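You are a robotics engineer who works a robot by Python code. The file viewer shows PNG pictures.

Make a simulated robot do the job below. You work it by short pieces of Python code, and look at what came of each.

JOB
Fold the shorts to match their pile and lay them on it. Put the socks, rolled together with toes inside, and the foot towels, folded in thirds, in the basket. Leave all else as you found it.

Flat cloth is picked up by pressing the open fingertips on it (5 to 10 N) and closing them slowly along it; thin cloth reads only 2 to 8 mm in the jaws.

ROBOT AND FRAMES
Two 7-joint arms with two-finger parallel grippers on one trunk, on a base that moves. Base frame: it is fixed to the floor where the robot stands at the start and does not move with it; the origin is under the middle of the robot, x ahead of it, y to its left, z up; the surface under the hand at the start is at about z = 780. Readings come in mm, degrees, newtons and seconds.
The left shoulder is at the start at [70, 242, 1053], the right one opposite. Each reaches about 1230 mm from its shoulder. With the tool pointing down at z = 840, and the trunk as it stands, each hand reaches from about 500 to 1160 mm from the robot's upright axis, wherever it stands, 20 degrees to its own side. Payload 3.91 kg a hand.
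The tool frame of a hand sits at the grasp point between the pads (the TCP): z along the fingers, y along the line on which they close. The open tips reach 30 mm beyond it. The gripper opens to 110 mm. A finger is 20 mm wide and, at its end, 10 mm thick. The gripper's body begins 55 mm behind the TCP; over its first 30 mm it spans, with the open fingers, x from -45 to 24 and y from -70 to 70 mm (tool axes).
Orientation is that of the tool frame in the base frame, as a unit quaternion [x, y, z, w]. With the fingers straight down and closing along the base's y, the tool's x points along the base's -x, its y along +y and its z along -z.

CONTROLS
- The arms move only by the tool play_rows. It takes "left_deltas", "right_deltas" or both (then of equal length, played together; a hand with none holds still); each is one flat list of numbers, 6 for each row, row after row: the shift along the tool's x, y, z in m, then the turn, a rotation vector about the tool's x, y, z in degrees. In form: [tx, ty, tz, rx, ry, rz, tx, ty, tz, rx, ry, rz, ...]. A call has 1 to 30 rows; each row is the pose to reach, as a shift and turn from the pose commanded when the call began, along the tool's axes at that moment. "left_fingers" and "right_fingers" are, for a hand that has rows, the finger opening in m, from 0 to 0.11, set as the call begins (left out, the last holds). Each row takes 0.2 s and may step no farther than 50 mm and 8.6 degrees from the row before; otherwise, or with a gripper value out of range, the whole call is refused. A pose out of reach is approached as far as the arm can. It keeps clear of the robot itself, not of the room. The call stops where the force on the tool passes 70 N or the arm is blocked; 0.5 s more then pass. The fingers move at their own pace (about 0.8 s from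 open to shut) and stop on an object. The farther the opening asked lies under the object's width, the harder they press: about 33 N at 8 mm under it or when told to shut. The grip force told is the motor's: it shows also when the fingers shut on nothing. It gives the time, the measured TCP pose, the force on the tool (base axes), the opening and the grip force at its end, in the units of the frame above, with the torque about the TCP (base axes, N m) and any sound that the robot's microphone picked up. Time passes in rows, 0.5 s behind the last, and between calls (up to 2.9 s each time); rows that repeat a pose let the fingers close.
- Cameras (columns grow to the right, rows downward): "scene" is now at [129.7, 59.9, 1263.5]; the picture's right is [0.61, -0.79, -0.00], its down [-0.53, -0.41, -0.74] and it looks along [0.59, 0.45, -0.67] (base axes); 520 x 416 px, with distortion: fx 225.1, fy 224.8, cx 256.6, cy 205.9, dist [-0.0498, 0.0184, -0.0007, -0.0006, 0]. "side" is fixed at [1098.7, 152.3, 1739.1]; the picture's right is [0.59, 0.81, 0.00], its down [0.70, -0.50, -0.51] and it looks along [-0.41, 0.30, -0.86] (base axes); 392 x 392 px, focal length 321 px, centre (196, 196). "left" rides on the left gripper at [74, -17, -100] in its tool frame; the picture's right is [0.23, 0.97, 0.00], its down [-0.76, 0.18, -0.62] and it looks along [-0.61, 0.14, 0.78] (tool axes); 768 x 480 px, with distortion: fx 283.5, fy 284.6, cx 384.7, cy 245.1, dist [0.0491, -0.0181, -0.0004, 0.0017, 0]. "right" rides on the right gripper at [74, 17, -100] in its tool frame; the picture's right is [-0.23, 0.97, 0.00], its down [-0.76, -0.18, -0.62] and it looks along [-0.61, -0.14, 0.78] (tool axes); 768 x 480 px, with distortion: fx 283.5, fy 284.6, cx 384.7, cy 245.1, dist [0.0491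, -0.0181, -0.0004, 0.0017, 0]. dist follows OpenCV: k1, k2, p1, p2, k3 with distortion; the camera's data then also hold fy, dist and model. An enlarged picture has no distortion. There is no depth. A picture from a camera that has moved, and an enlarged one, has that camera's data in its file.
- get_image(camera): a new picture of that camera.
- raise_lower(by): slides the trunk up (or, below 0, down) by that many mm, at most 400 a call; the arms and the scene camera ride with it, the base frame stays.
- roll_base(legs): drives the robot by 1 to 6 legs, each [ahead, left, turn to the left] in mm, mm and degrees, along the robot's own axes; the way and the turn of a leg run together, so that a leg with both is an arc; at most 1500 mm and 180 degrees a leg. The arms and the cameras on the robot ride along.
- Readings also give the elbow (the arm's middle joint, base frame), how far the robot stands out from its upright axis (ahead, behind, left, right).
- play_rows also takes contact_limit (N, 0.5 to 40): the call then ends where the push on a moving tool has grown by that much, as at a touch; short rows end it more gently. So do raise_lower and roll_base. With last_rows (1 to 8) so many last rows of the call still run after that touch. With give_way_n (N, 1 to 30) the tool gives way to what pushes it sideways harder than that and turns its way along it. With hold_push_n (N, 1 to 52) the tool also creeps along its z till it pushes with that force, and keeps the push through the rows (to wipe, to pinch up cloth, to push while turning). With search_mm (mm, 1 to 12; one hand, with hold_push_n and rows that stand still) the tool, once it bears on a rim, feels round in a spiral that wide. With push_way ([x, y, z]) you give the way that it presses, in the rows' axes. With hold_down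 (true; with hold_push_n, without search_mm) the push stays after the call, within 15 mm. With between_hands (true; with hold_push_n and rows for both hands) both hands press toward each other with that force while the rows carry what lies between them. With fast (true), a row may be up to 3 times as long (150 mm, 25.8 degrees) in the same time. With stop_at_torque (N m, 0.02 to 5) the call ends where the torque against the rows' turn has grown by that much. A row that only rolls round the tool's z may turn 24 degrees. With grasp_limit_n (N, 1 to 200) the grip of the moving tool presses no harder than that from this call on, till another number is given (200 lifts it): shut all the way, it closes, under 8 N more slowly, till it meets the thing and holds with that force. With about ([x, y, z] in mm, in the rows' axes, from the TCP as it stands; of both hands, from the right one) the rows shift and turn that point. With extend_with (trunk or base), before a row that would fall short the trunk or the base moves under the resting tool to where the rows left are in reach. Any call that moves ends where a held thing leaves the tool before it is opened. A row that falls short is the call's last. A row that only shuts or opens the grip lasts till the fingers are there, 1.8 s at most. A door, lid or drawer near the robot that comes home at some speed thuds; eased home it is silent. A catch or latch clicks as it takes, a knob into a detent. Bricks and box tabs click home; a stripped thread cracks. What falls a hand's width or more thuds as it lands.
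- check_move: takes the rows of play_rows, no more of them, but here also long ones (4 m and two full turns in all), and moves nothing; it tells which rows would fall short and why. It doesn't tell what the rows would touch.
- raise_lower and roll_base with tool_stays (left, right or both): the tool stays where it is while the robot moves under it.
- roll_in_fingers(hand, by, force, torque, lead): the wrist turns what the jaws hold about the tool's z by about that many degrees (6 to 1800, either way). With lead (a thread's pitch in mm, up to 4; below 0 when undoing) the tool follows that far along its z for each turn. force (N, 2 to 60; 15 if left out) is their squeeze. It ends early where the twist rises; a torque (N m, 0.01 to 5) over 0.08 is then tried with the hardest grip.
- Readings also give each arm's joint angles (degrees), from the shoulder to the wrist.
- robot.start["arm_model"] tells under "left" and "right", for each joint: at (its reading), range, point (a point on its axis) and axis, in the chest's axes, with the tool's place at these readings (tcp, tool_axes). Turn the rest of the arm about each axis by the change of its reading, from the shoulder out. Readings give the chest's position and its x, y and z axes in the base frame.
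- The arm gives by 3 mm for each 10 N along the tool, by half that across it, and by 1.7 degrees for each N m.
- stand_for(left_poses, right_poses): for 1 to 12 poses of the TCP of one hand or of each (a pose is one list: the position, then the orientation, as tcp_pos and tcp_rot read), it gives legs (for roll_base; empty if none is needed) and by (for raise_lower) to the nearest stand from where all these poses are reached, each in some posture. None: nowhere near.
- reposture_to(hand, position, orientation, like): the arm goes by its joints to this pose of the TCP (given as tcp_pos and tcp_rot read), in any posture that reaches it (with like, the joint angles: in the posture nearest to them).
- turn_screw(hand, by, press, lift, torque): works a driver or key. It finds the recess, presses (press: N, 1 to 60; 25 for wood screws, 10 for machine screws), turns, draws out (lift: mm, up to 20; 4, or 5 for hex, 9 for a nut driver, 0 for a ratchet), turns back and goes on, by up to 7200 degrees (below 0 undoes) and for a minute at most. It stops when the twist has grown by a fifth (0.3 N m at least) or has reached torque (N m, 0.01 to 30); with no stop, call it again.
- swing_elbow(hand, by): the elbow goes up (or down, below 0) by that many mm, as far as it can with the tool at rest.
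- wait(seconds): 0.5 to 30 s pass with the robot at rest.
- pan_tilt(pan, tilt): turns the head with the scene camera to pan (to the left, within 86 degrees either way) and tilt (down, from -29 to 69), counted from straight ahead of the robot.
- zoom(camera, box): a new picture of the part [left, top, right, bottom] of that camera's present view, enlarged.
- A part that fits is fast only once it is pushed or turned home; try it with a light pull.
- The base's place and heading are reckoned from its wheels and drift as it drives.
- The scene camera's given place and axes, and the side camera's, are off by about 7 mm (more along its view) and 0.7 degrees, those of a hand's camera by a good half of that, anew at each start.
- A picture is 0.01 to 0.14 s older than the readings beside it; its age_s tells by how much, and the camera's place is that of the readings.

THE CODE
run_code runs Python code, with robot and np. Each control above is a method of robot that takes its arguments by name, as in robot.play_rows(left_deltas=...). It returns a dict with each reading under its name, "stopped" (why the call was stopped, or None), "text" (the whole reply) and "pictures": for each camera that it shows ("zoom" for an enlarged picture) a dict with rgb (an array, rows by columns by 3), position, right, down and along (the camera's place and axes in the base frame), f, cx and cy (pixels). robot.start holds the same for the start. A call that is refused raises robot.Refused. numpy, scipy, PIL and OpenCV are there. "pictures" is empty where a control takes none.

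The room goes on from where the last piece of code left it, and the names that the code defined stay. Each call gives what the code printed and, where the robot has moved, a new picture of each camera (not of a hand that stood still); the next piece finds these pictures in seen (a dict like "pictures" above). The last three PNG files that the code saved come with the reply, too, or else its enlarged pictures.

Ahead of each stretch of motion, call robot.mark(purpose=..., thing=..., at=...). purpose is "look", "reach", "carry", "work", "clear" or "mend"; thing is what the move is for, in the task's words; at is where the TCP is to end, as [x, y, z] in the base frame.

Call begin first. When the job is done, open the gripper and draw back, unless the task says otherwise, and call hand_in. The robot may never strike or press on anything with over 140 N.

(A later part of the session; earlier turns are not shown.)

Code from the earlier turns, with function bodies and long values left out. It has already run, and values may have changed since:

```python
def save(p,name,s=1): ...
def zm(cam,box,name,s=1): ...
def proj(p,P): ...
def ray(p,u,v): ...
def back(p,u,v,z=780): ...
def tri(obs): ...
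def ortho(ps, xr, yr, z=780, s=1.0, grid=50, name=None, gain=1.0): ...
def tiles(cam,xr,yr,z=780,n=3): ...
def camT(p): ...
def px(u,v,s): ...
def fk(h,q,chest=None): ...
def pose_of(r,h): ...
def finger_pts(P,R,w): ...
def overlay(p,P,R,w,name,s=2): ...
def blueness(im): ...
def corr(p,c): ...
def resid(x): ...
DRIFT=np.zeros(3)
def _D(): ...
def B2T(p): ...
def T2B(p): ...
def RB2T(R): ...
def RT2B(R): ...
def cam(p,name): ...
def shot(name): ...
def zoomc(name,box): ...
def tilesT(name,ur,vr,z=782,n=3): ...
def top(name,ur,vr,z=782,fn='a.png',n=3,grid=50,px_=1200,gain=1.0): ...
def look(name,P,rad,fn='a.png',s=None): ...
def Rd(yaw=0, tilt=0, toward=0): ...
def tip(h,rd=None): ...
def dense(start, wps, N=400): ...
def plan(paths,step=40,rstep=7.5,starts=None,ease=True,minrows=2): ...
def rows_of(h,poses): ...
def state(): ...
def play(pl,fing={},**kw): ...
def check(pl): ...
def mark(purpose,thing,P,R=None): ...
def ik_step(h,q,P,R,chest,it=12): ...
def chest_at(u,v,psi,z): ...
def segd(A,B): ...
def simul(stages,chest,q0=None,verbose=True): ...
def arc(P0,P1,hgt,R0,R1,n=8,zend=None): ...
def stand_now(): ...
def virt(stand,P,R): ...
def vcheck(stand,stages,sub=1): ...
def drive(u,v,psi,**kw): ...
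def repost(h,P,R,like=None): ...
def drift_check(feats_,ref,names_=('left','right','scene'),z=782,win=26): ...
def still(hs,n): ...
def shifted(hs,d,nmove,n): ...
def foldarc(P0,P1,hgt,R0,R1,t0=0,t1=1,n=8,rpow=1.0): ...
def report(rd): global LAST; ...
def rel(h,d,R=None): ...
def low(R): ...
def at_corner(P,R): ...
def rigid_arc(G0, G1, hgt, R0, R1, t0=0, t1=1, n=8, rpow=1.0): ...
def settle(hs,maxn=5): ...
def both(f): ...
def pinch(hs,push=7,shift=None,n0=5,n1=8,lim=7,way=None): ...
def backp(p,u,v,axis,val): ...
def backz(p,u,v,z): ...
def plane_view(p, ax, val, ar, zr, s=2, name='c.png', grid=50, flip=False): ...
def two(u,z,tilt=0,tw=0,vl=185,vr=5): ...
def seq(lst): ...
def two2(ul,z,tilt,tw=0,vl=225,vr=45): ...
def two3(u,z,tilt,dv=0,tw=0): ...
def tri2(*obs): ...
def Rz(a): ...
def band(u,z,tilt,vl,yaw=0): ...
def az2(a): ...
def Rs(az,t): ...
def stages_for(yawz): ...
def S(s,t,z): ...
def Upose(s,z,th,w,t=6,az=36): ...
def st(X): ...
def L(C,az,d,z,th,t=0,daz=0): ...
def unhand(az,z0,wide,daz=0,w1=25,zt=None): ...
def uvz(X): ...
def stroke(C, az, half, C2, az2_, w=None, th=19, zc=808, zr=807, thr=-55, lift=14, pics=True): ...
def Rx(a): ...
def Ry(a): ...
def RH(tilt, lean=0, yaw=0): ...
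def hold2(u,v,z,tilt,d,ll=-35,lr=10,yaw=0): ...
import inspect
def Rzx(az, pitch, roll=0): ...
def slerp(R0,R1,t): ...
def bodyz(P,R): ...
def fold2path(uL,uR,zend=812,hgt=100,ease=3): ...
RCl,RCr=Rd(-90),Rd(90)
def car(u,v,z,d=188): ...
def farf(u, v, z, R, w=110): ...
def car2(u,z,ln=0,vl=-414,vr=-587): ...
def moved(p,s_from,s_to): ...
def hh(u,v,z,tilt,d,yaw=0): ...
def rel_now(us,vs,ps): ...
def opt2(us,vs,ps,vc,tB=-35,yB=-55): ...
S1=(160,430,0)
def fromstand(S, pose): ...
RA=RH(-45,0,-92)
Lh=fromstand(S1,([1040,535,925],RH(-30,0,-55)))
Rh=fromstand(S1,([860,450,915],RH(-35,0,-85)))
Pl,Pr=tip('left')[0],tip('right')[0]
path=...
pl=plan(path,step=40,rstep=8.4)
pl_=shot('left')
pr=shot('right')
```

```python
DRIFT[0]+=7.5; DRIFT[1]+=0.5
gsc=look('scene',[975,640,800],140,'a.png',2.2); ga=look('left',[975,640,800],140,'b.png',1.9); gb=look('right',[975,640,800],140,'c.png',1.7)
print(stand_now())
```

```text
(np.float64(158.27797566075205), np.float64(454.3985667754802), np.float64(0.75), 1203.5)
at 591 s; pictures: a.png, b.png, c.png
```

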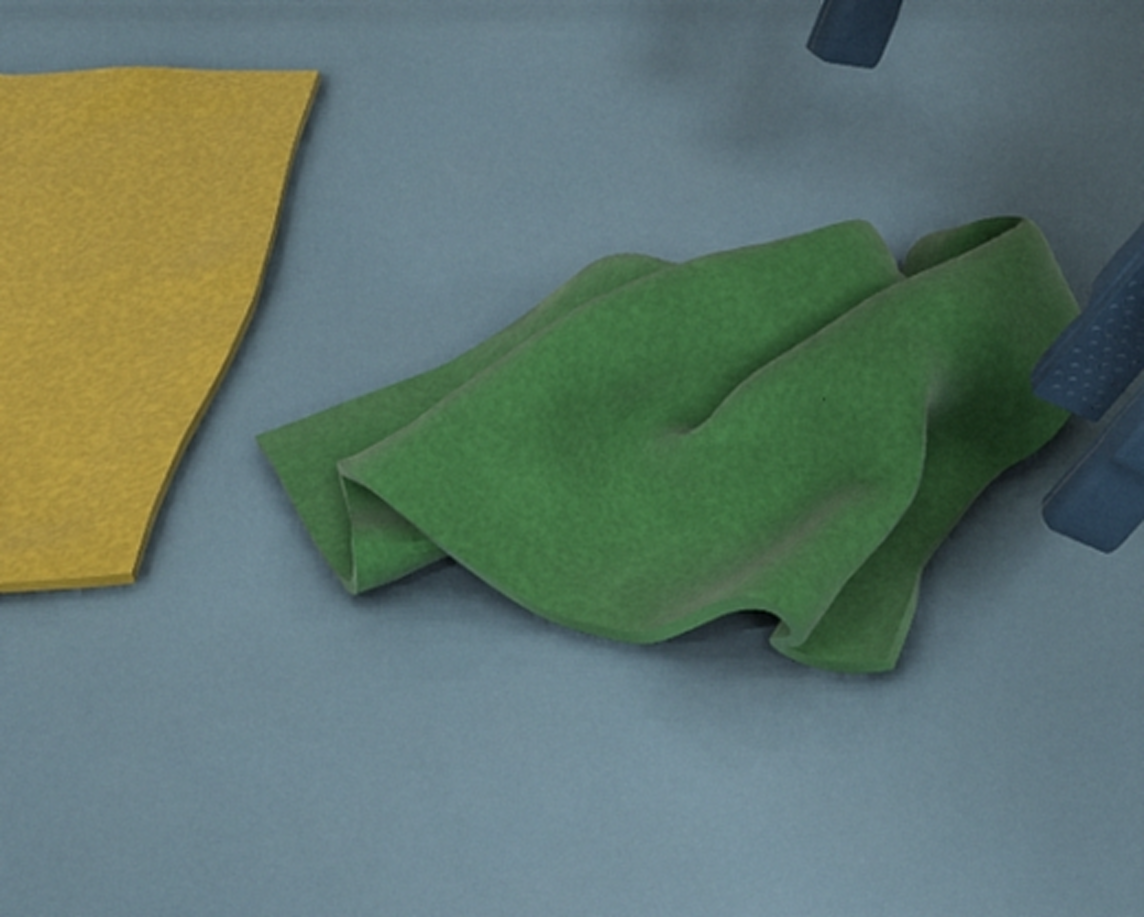

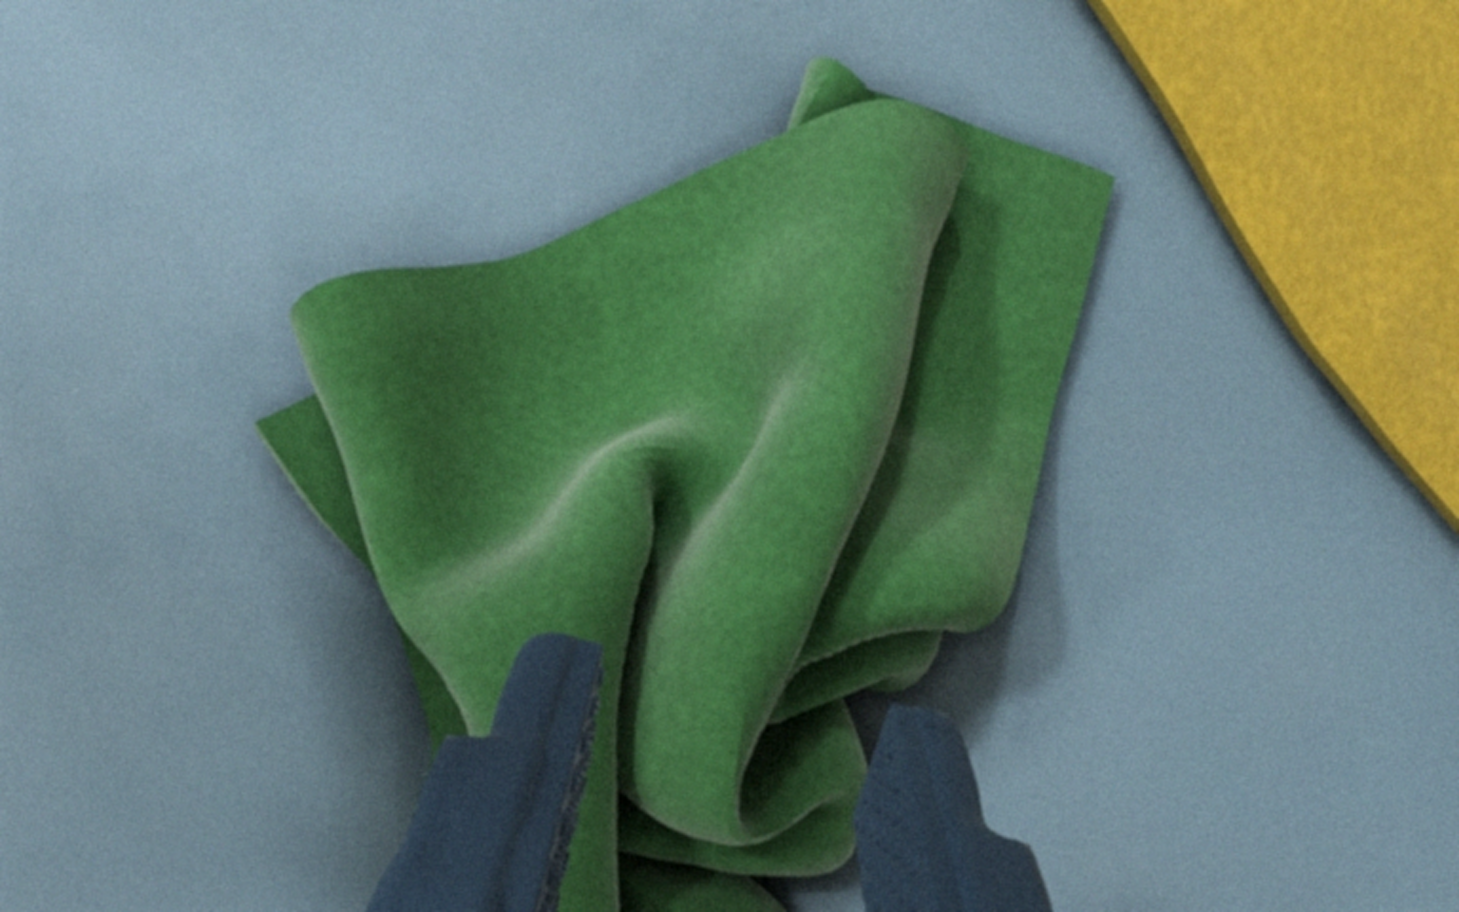

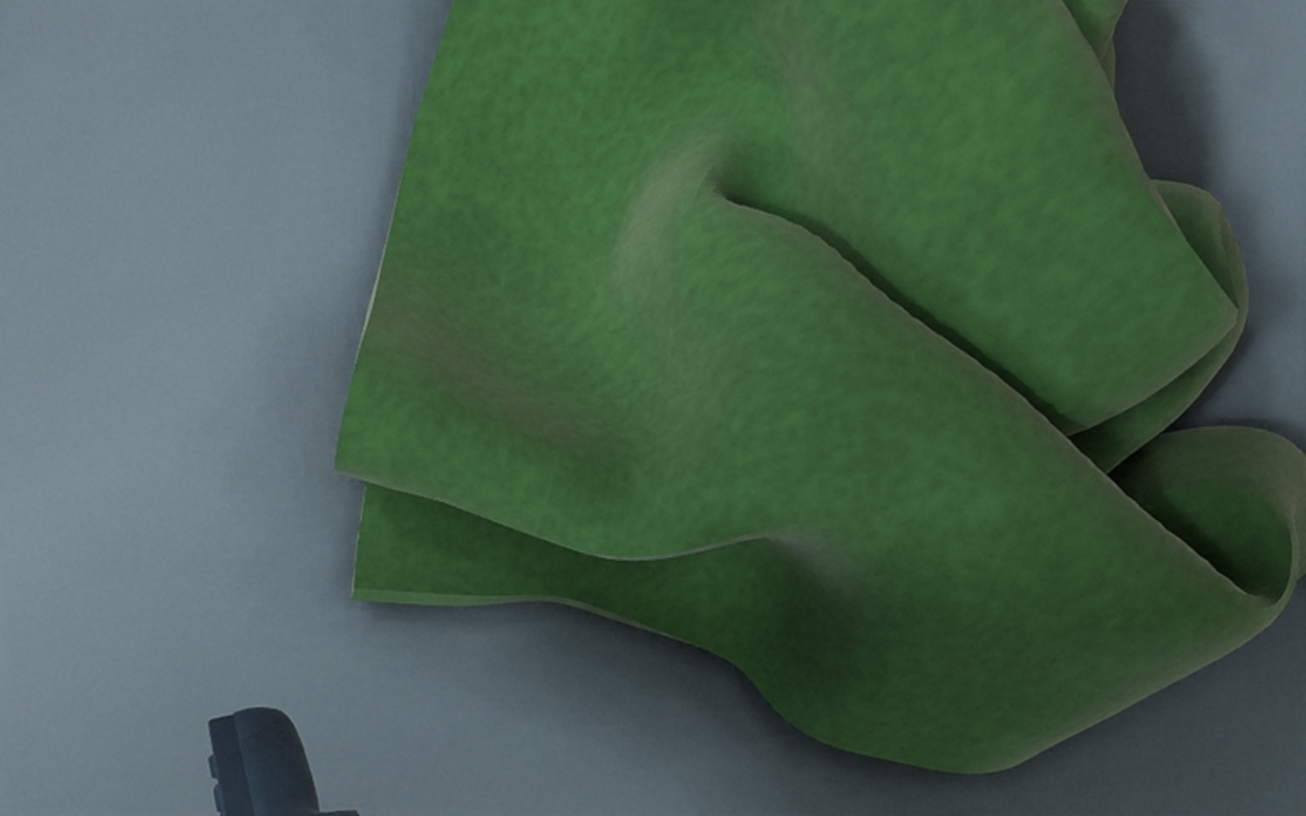

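```python
pts={
'A':tri2((gsc,894,668),(ga,257,425),(gb,353,594)),
'Sbot':(backz_:=backp(gsc,*px(780,648,gsc['s']),2,787),0),
'Stop':tri2((gsc,785,625),(ga,293,308),(gb,336,468)),
'Stop2':tri2((gsc,745,608),(ga,365,270)),
'valley':tri2((gsc,648,640),(ga,515,258)),
'top':tri2((gsc,342,468),(ga,900,101)),
'bot':tri2((gsc,356,590),(ga,822,58)),
'C':tri2((gsc,257,438),(ga,1114,178)),
}
prev=None; L_=0
for k,(X,r) in pts.items():
    if prev is not None: L_+=np.linalg.norm(X-prev)
    prev=X; print(k,X,r,round(L_))
```

```text
A [906.5 542.2 784.6] [2.1 0.5 1.7] 0
Sbot [1072.3  731.9  787. ] 0 252
Stop [902.9 568.1 804.6] [1.7 0.8 2.3] 488
Stop2 [908.4 584.1 806.8] [2.5 2.5] 505
valley [919.6 616.4 782.1] [2.5 2.5] 547
top [962.3 706.8 809.9] [1.6 1.6] 651
bot [937.  705.9 785.9] [2.7 2.7] 686
C [1007.   751.   782.7] [1.1 1.1] 769
at 591 s; pictures: none, as the robot has not moved
```

```python
b1=look('right',[1085,530,795],48,'a.png',1.6); b2=look('left',[1090,530,795],45,'b.png',1.6); b3=look('side',[1070,525,795],70,'c.png',2.6)
```

```text
at 591 s; pictures: a.png, b.png, c.png
```

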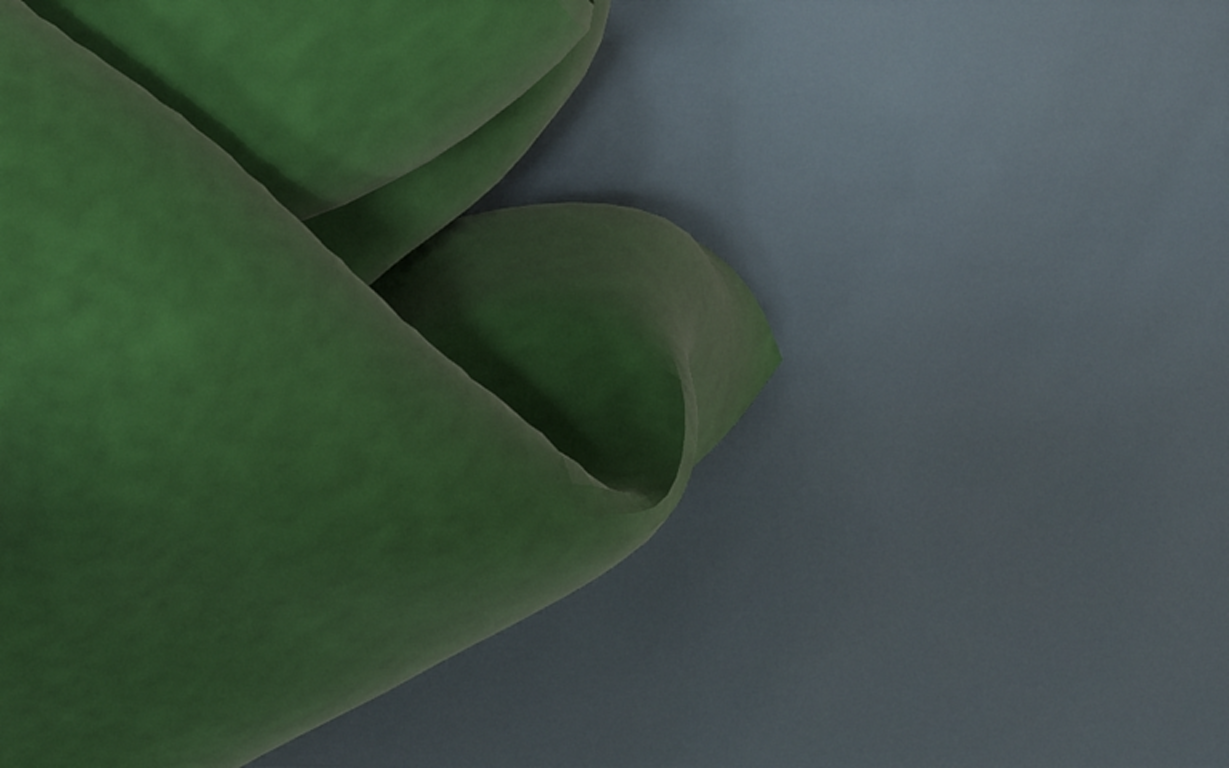

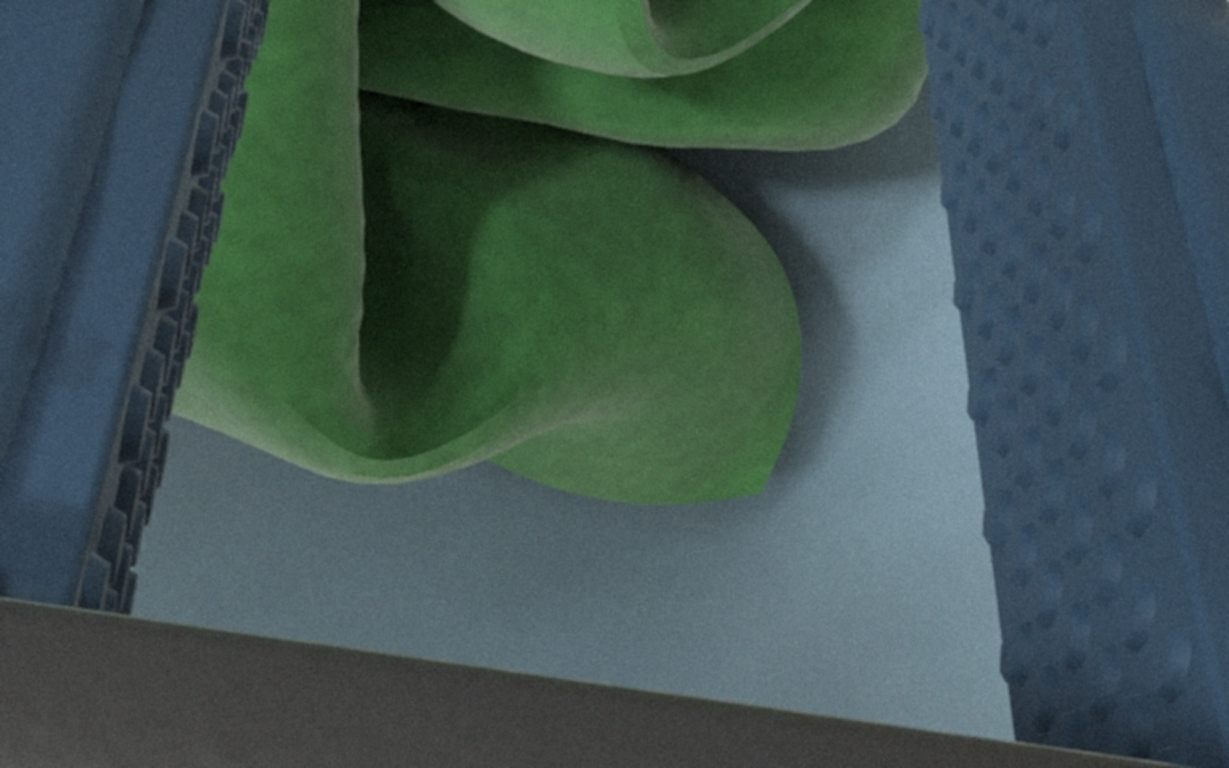

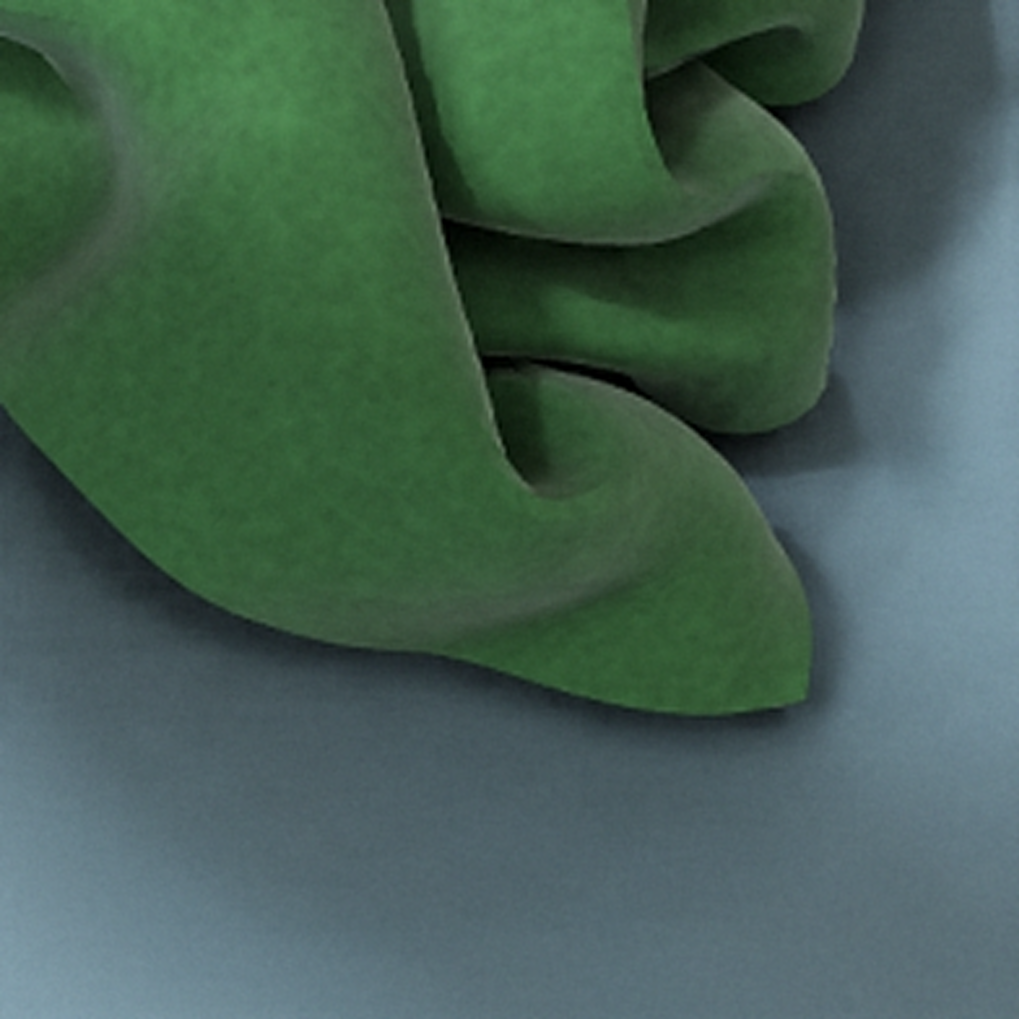

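```python
print('B',tri2((b1,782,358),(b2,765,492),(b3,806,698)))
print('cone',tri2((b1,650,512),(b2,380,468),(b3,550,497)))
print('crest end',tri2((b1,688,360),(b2,600,410),(b3,650,540)))
for z in (784,795):
    print(z,'short edge (side)',[backp(b3,*px(x,y,b3['s']),2,z).round().tolist() for x,y in [(700,714),(560,690),(430,650),(250,620),(150,560),(10,410)]])
    print(z,'short edge (left)',[backp(b2,*px(x,y,b2['s']),2,z).round().tolist() for x,y in [(660,505),(560,488),(490,462)]])
for z in (784,795,805):
    print(z,'long edge (side)',[backp(b3,*px(x,y,b3['s']),2,z).round().tolist() for x,y in [(810,620),(780,545),(730,465),(640,395),(520,365)]])
    print(z,'long edge (left)',[backp(b2,*px(x,y,b2['s']),2,z).round().tolist() for x,y in [(797,400),(795,300),(750,220),(660,150)]])
    print(z,'long edge (right)',[backp(b1,*px(x,y,b1['s']),2,z).round().tolist() for x,y in [(750,290),(705,248),(650,212),(560,202),(470,215)]])
top('left',(1000,1150),(450,620),z=788,fn='a.png',grid=10,px_=1000)
top('right',(870,1020),(470,640),z=786,fn='b.png',grid=10,px_=1000)
```

```text
B (array([1113.1,  533.2,  784.2]), array([1.2, 1.4, 0.4]))
cone (array([1070.7,  510.9,  821.7]), array([2.5, 1.8, 2. ]))
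crest end (array([1085.8,  528.6,  804.6]), array([1.5, 2. , 1.4]))
784 short edge (side) [[1022.0, 545.0, 784.0], [1015.0, 541.0, 784.0], [1008.0, 539.0, 784.0], [1000.0, 534.0, 784.0], [994.0, 534.0, 784.0], [983.0, 537.0, 784.0]]
784 short edge (left) [[1069.0, 517.0, 784.0], [1063.0, 513.0, 784.0], [1058.0, 511.0, 784.0]]
795 short edge (side) [[1023.0, 537.0, 795.0], [1016.0, 534.0, 795.0], [1009.0, 532.0, 795.0], [1001.0, 527.0, 795.0], [995.0, 527.0, 795.0], [984.0, 530.0, 795.0]]
795 short edge (left) [[1067.0, 519.0, 795.0], [1061.0, 515.0, 795.0], [1056.0, 513.0, 795.0]]
784 long edge (side) [[1023.0, 554.0, 784.0], [1020.0, 557.0, 784.0], [1015.0, 560.0, 784.0], [1009.0, 561.0, 784.0], [1003.0, 558.0, 784.0]]
784 long edge (left) [[1070.0, 530.0, 784.0], [1064.0, 535.0, 784.0], [1058.0, 537.0, 784.0], [1050.0, 536.0, 784.0]]
784 long edge (right) [[1078.0, 560.0, 784.0], [1075.0, 564.0, 784.0], [1071.0, 567.0, 784.0], [1065.0, 569.0, 784.0], [1058.0, 569.0, 784.0]]
795 long edge (side) [[1024.0, 546.0, 795.0], [1021.0, 549.0, 795.0], [1016.0, 552.0, 795.0], [1010.0, 553.0, 795.0], [1004.0, 550.0, 795.0]]
795 long edge (left) [[1068.0, 531.0, 795.0], [1063.0, 536.0, 795.0], [1057.0, 538.0, 795.0], [1049.0, 537.0, 795.0]]
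795 long edge (right) [[1070.0, 556.0, 795.0], [1067.0, 560.0, 795.0], [1064.0, 563.0, 795.0], [1057.0, 565.0, 795.0], [1051.0, 565.0, 795.0]]
805 long edge (side) [[1025.0, 539.0, 805.0], [1021.0, 542.0, 805.0], [1017.0, 545.0, 805.0], [1011.0, 546.0, 805.0], [1005.0, 543.0, 805.0]]
805 long edge (left) [[1067.0, 532.0, 805.0], [1061.0, 537.0, 805.0], [1055.0, 539.0, 805.0], [1048.0, 538.0, 805.0]]
805 long edge (right) [[1063.0, 553.0, 805.0], [1060.0, 557.0, 805.0], [1057.0, 560.0, 805.0], [1051.0, 561.0, 805.0], [1045.0, 561.0, 805.0]]
a.png scale 5.882
b.png scale 5.882
at 591 s; pictures: a.png, b.png
```

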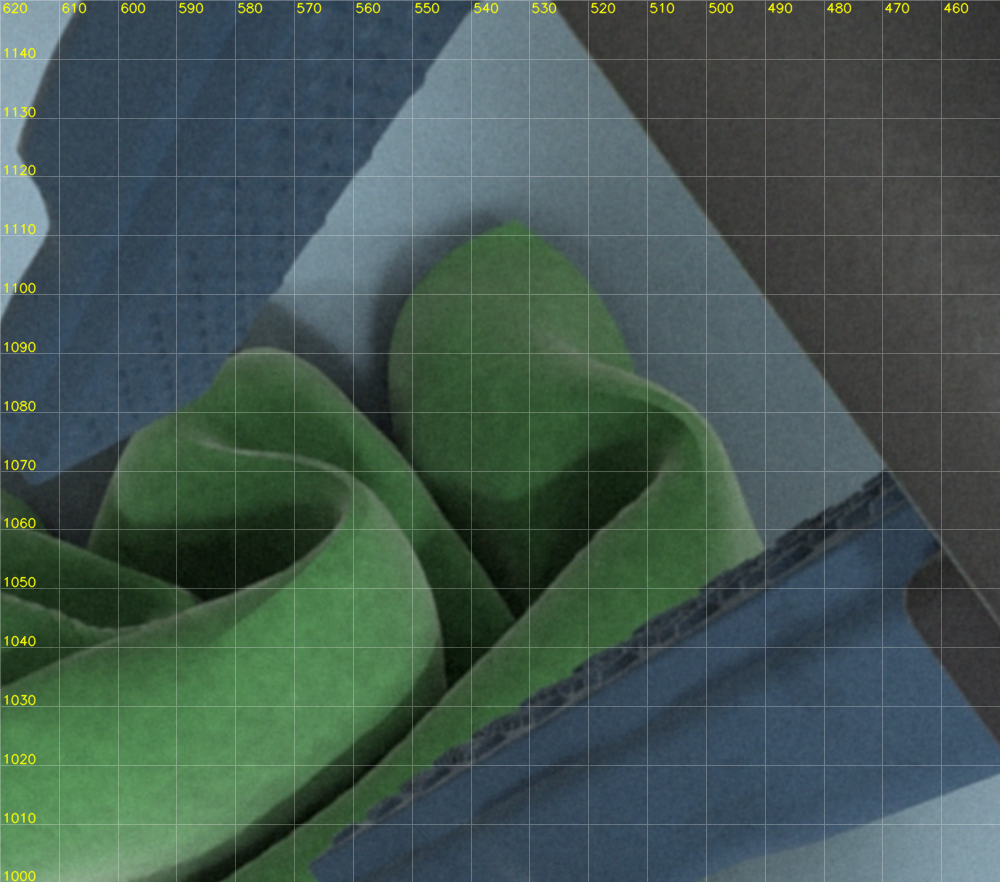

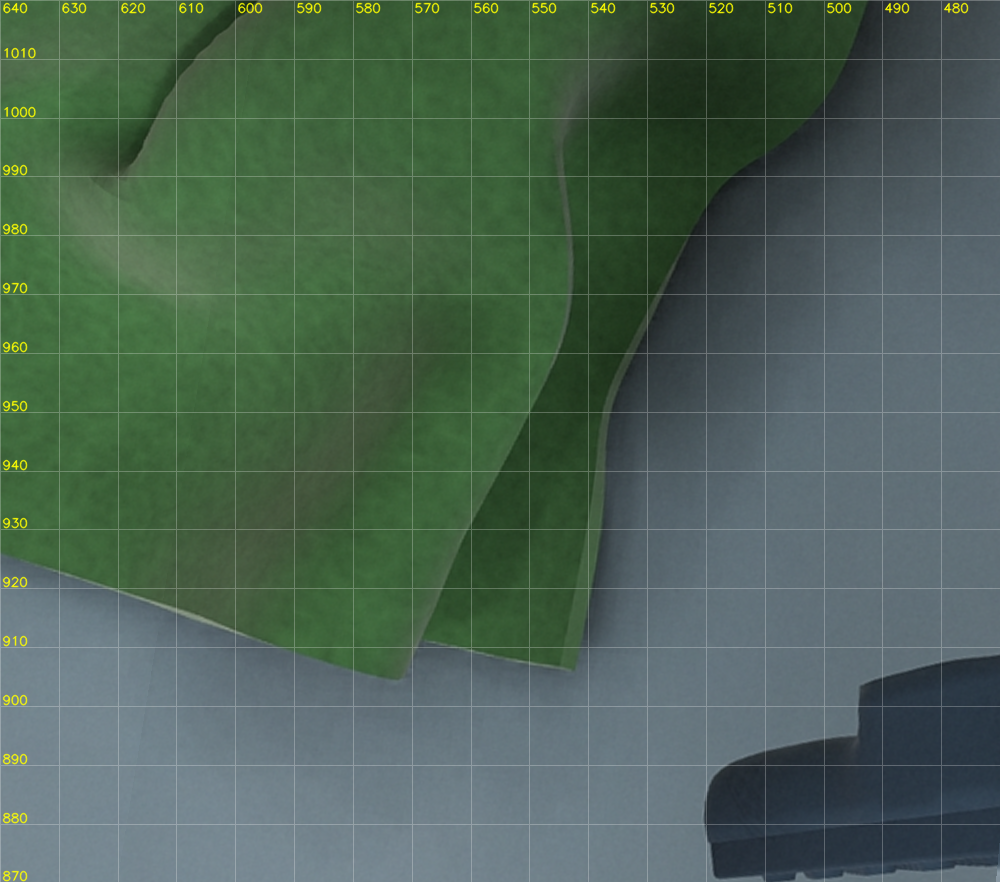

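```python
RA=RH(-45,0,-97); RB=RH(-15,0,0)
e=np.array([np.cos(np.radians(-7)),np.sin(np.radians(-7)),0]); nrm=np.array([-e[1],e[0],0])
GA=np.array([906.5,542,786])+28*e+7*nrm; PA=at_corner(GA,RA); PB=at_corner([1107,534,785],RB)
print(PA,PB)
path={'left':[(PB+[-15,10,85],RH(-20,0,-20)),(PB+[4,0,38],RB)],'right':[(PA+[-20,-50,70],RH(-42,0,-93)),(PA+[0,-24,26],RA)]}
simul([('go',path),('dn',{'left':[(PB,RB)],'right':[(PA,RA)]})],chest_at(*stand_now()))
mark('reach','green foot towel',PA,RA)
play(plan(path,step=28),{'left':46,'right':32}); state()
top('left',(1020,1160),(460,620),z=788,fn='a.png',grid=10,px_=900)
top('right',(870,1020),(470,640),z=786,fn='b.png',grid=10,px_=900)
```

```text
[936.  552.6 793.1] [1097.3  534.   787.6]
go rows 9 err {'left': 0, 'right': 0} gap 178 elbz 1174 {'left': [87, 14, -108, 54, 109, -85, 36], 'right': [97, 27, -125, 98, 130, -17, 133]}
dn rows 2 err {'left': 0, 'right': 0} gap 172 elbz 1152 {'left': [85, 14, -109, 53, 108, -84, 36], 'right': [95, 25, -126, 96, 130, -15, 133]}
left tip [1101.9  534.7  825.5] z [-0.26, -0.0, -0.97] y [-0.0, 1.0, -0.0] w 46.4 gf 0.0 F [-1.2  0.3 -0.2] q [91, 15, -114, 57, 114, -82, 37] elb [754, 807, 1203]
right tip [936.1 528.8 818.6] z [0.08, 0.7, -0.71] y [0.99, -0.12, -0.0] w 31.6 gf 0.0 F [-0.7 -0.6  0.2] q [98, 28, -126, 99, 129, -16, 134] elb [722, -6, 1252]
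a.png scale 5.625
b.png scale 5.294
at 594 s; pictures: scene, right, left, side, a.png, b.png
```

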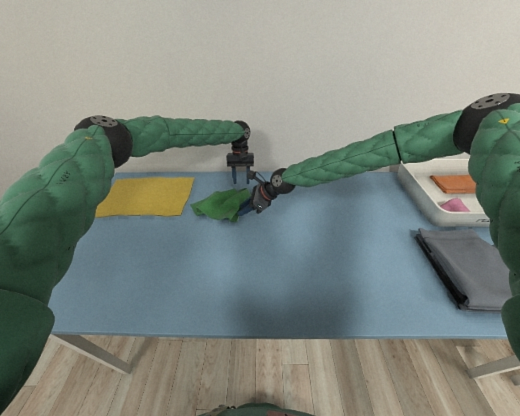

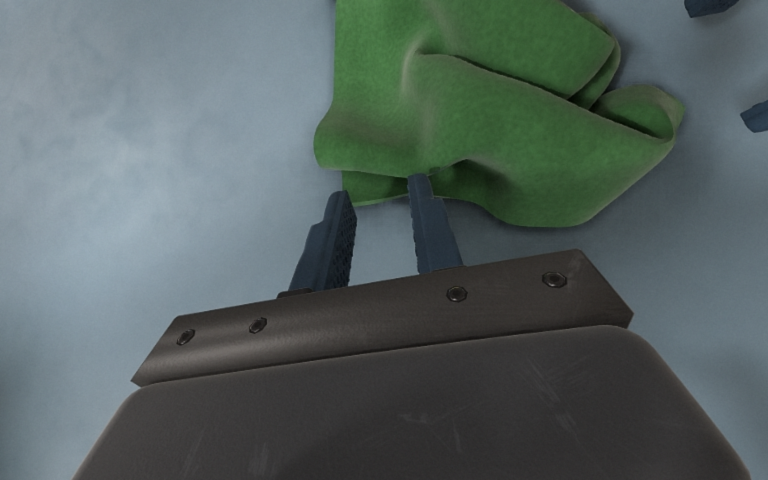

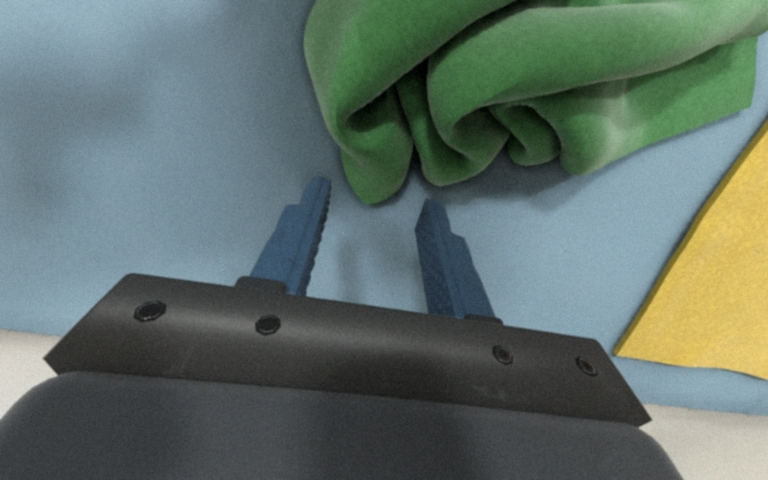

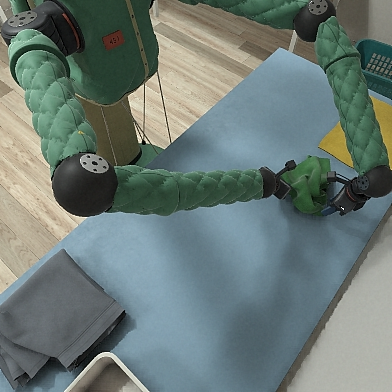

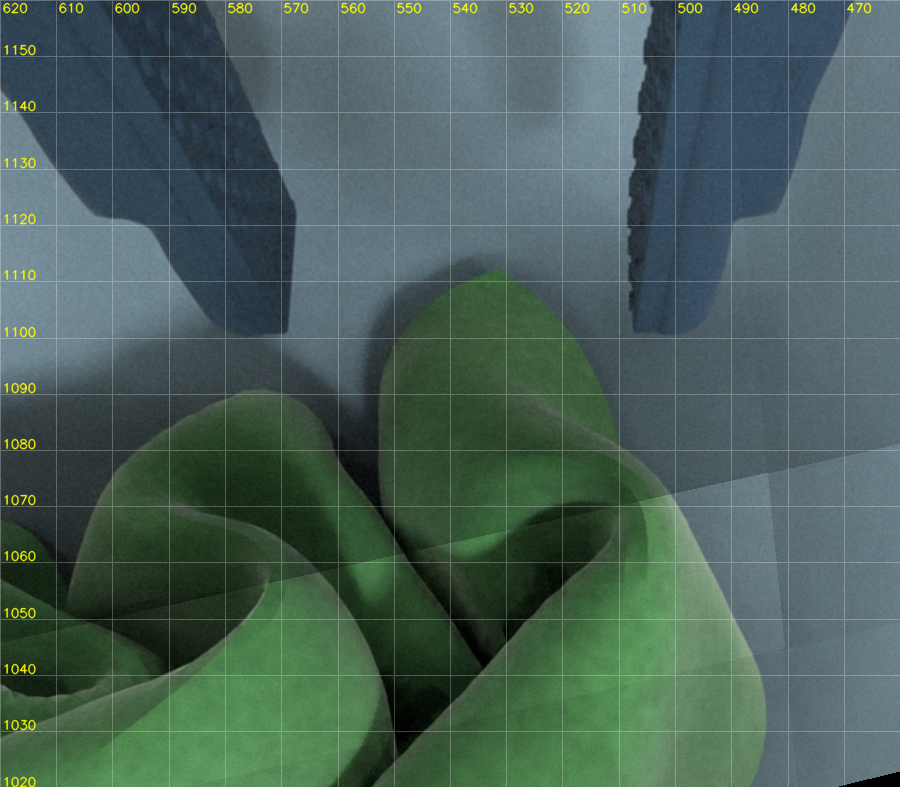

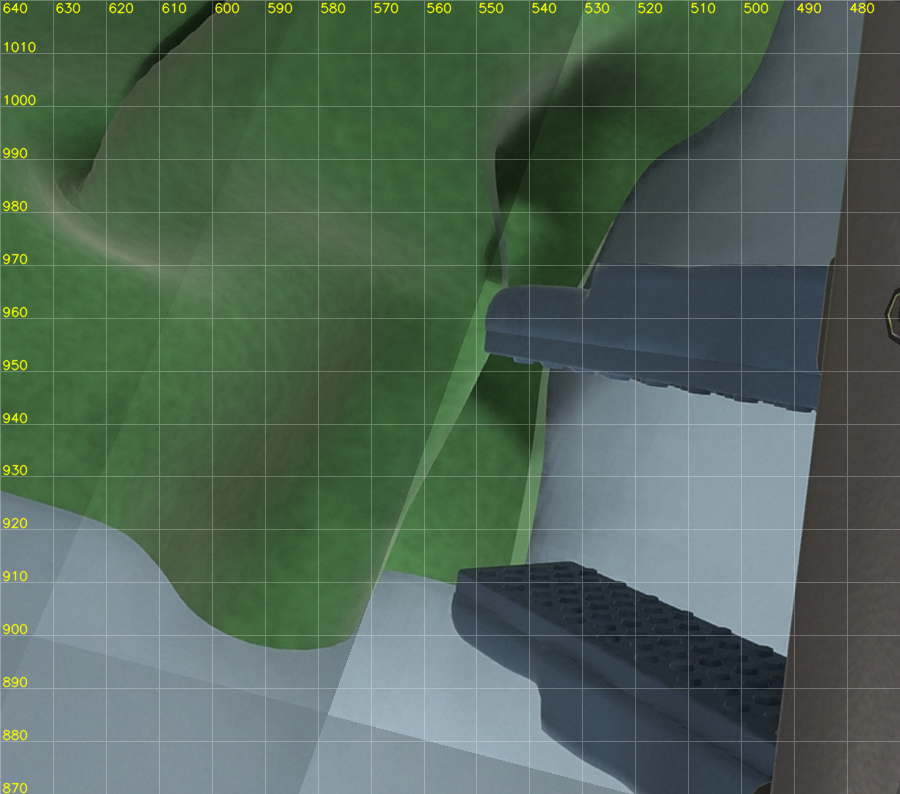

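```python
PB=at_corner([1106,533,784],RB)
path={'left':[(PB+[2,0,18],RB),(PB,RB)],'right':[(PA+[0,-12,5],RA),(PA+[0,0,0.5],RA)]}
mark('reach','green foot towel',PA,RA)
play(plan(path,step=12))
wayA=[float(x) for x in RA.T@[0,0,-1]]
play(still(['right'],6),hold_push_n=7,push_way=wayA)
play(still(['right'],9),{'right':0},hold_push_n=7,push_way=wayA,grasp_limit_n=7)
play(still(['left'],5),{'left':0},grasp_limit_n=20); state()
a=look('left',tip('left')[0],50,'a.png',1.2); b=look('right',tip('right')[0],50,'b.png',1.2)
```

```text
left tip [1096.3  533.   786.7] z [-0.26, 0.01, -0.96] y [0.0, 1.0, 0.01] w 5.0 gf 20.4 F [-0.9  0.1 -0.4] q [88, 14, -114, 56, 112, -81, 37] elb [754, 801, 1177]
right tip [936.2 552.3 789.1] z [0.09, 0.7, -0.71] y [0.99, -0.12, 0.0] w 5.1 gf 6.8 F [-0.3 -0.5  6.5] q [96, 24, -127, 97, 128, -13, 136] elb [735, 22, 1237]
at 603 s; pictures: scene, right, left, side, a.png, b.png
```

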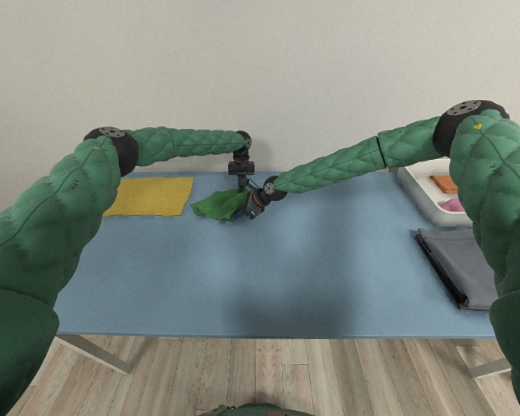

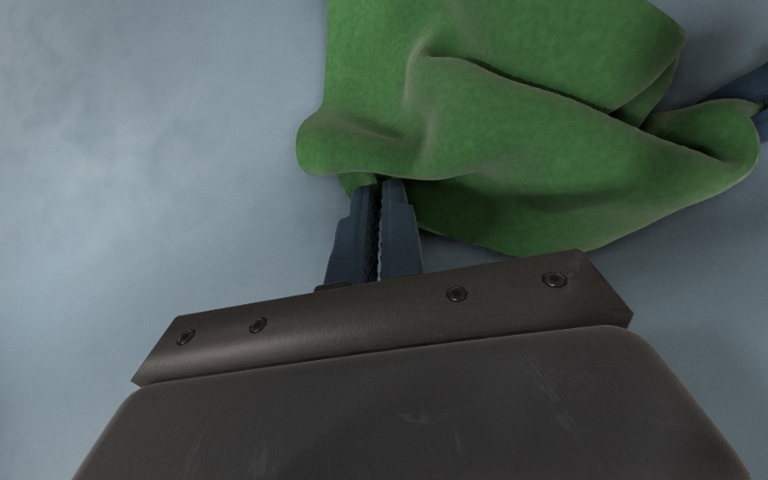

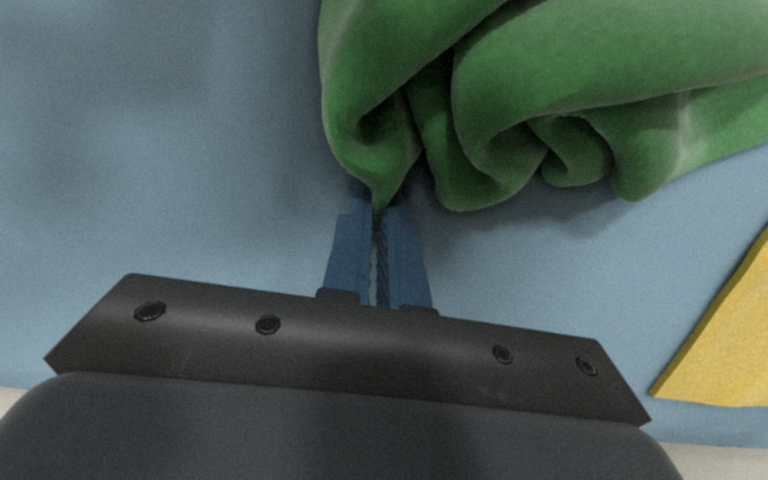

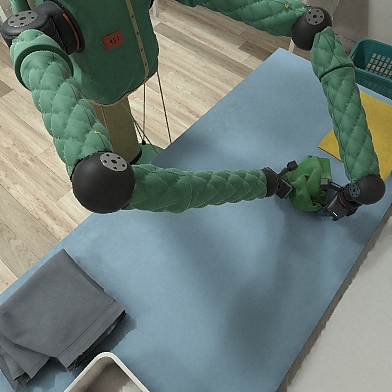

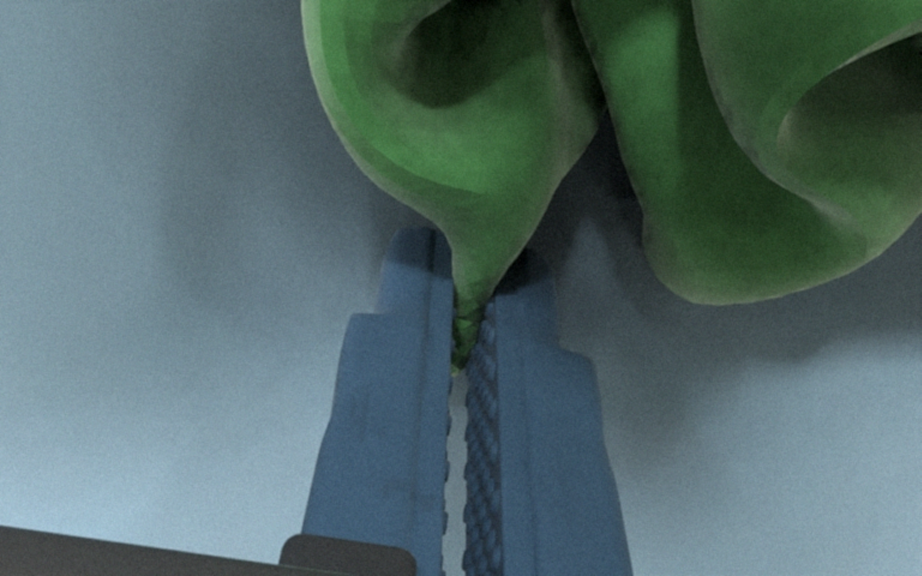

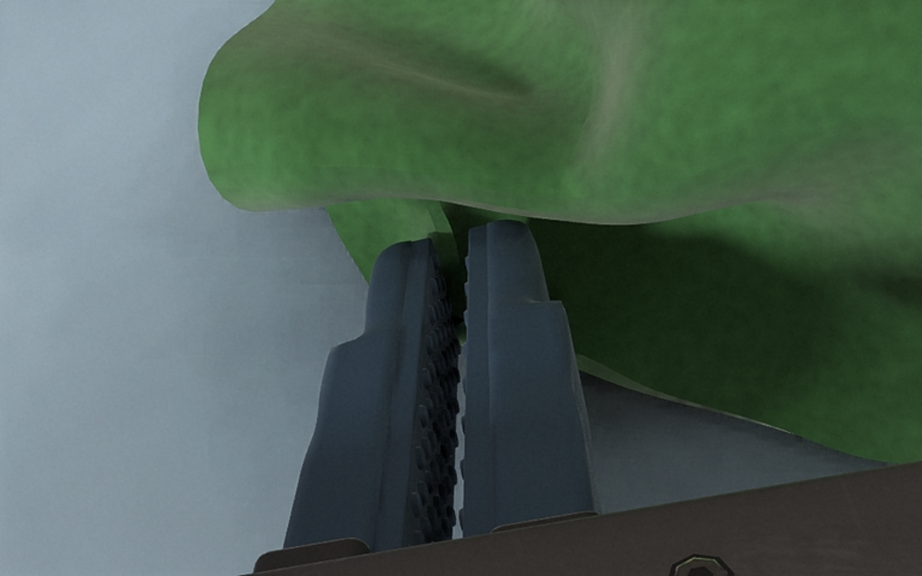

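```python
def RLg(th,yaw=35): return Ry(-th)@Rz(yaw)@Ry(15)@Rd(0)
def gg(u,v,z,d,yaw,RL,tr):
    C=np.array([u,v,z],float); e=Rz(yaw)@[0,d/2,0]
    return {'left':(C+e,RL),'right':(C-e,RH(tr,0,yaw))}
Pl,Pr=tip('left')[0],tip('right')[0]
K=[{'left':(Pl+[-4,-12,40],RB),'right':(Pr+[-8,-30,38],RA)},
   gg(975,480,920,176,-85,RLg(8,5),-32),gg(880,470,1050,180,-50,RLg(18,15),-15),gg(780,470,1160,182,-15,RLg(26,28),0),gg(735,470,1205,184,0,RLg(30,35),10)]
path=seq(K); simul([('lift',path)],chest_at(*stand_now()))
mark('work','green foot towel',*path['right'][-1])
play(still(['right'],2),{'right':0},grasp_limit_n=20)
play(plan(path,step=36,rstep=7.5)); state()
top('scene',(500,1100),(250,700),z=781,fn='b.png',px_=600)
c=look('scene',[735,470,1000],260,'a.png',2)
```

```text
lift rows 18 err {'left': 0, 'right': 0} gap 173 elbz 1188 {'left': [132, 47, -110, 131, 104, -69, 113], 'right': [141, 36, -119, 126, 116, -71, 77]}
left tip [ 730.9  564.4 1202.5] z [0.31, -0.15, -0.94] y [-0.49, 0.82, -0.3] w 4.6 gf 20.6 F [ 0.4 -0.1 -1.3] q [133, 48, -109, 132, 104, -70, 114] elb [514, 1076, 1462]
right tip [ 735.6  381.7 1204.3] z [0.17, -0.01, -0.98] y [-0.0, 1.0, -0.01] w 2.9 gf 18.3 F [ 0.  -0.3 -0.5] q [137, 38, -114, 126, 114, -74, 80] elb [547, -88, 1525]
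b.png scale 1.333
at 610 s; pictures: scene, right, left, side, b.png, a.png
```

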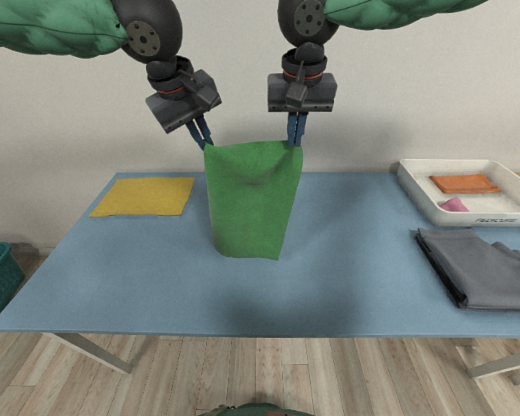

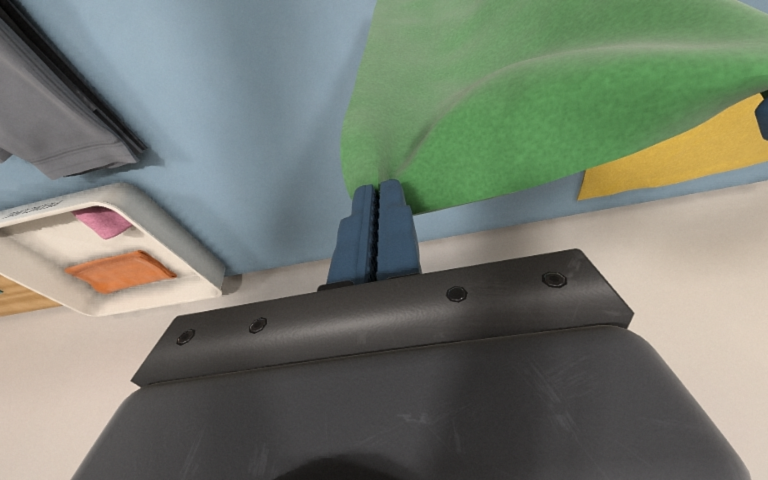

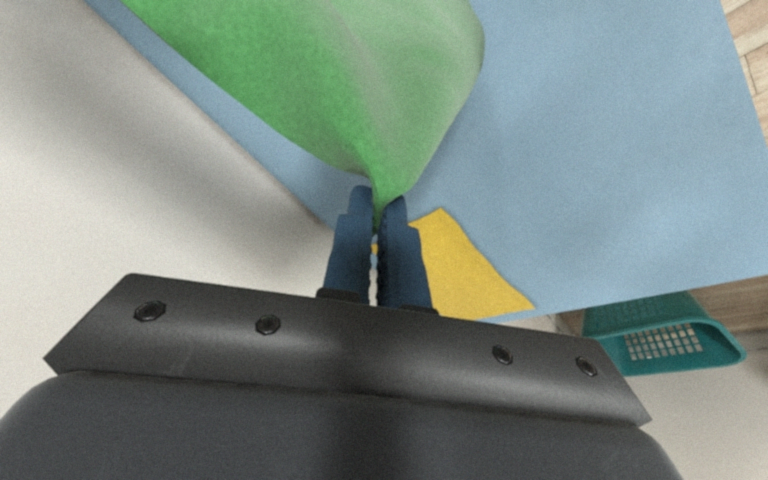

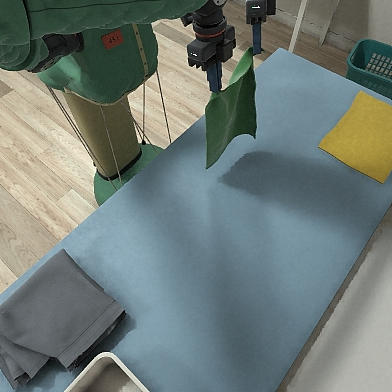

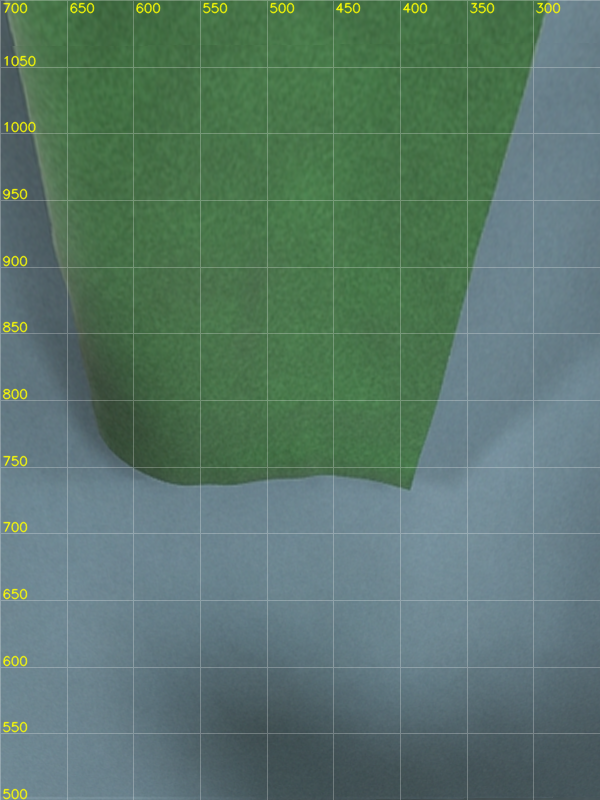

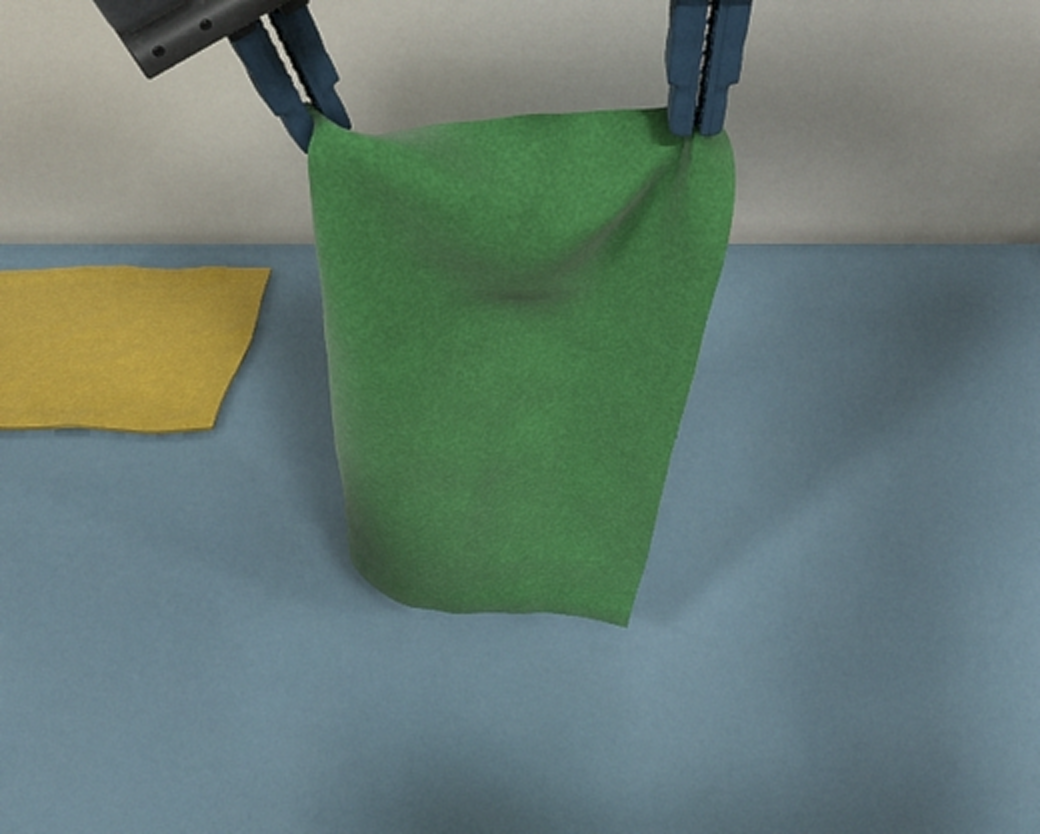

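```python
s1=look('side',[735,480,1020],260,'a.png',2.6); s2=look('side',tip('left')[0]-[0,0,20],75,'b.png',2.2); s3=look('side',tip('right')[0]-[0,0,10],60,'c.png',2.2)
```

```text
at 613 s; pictures: a.png, b.png, c.png
```

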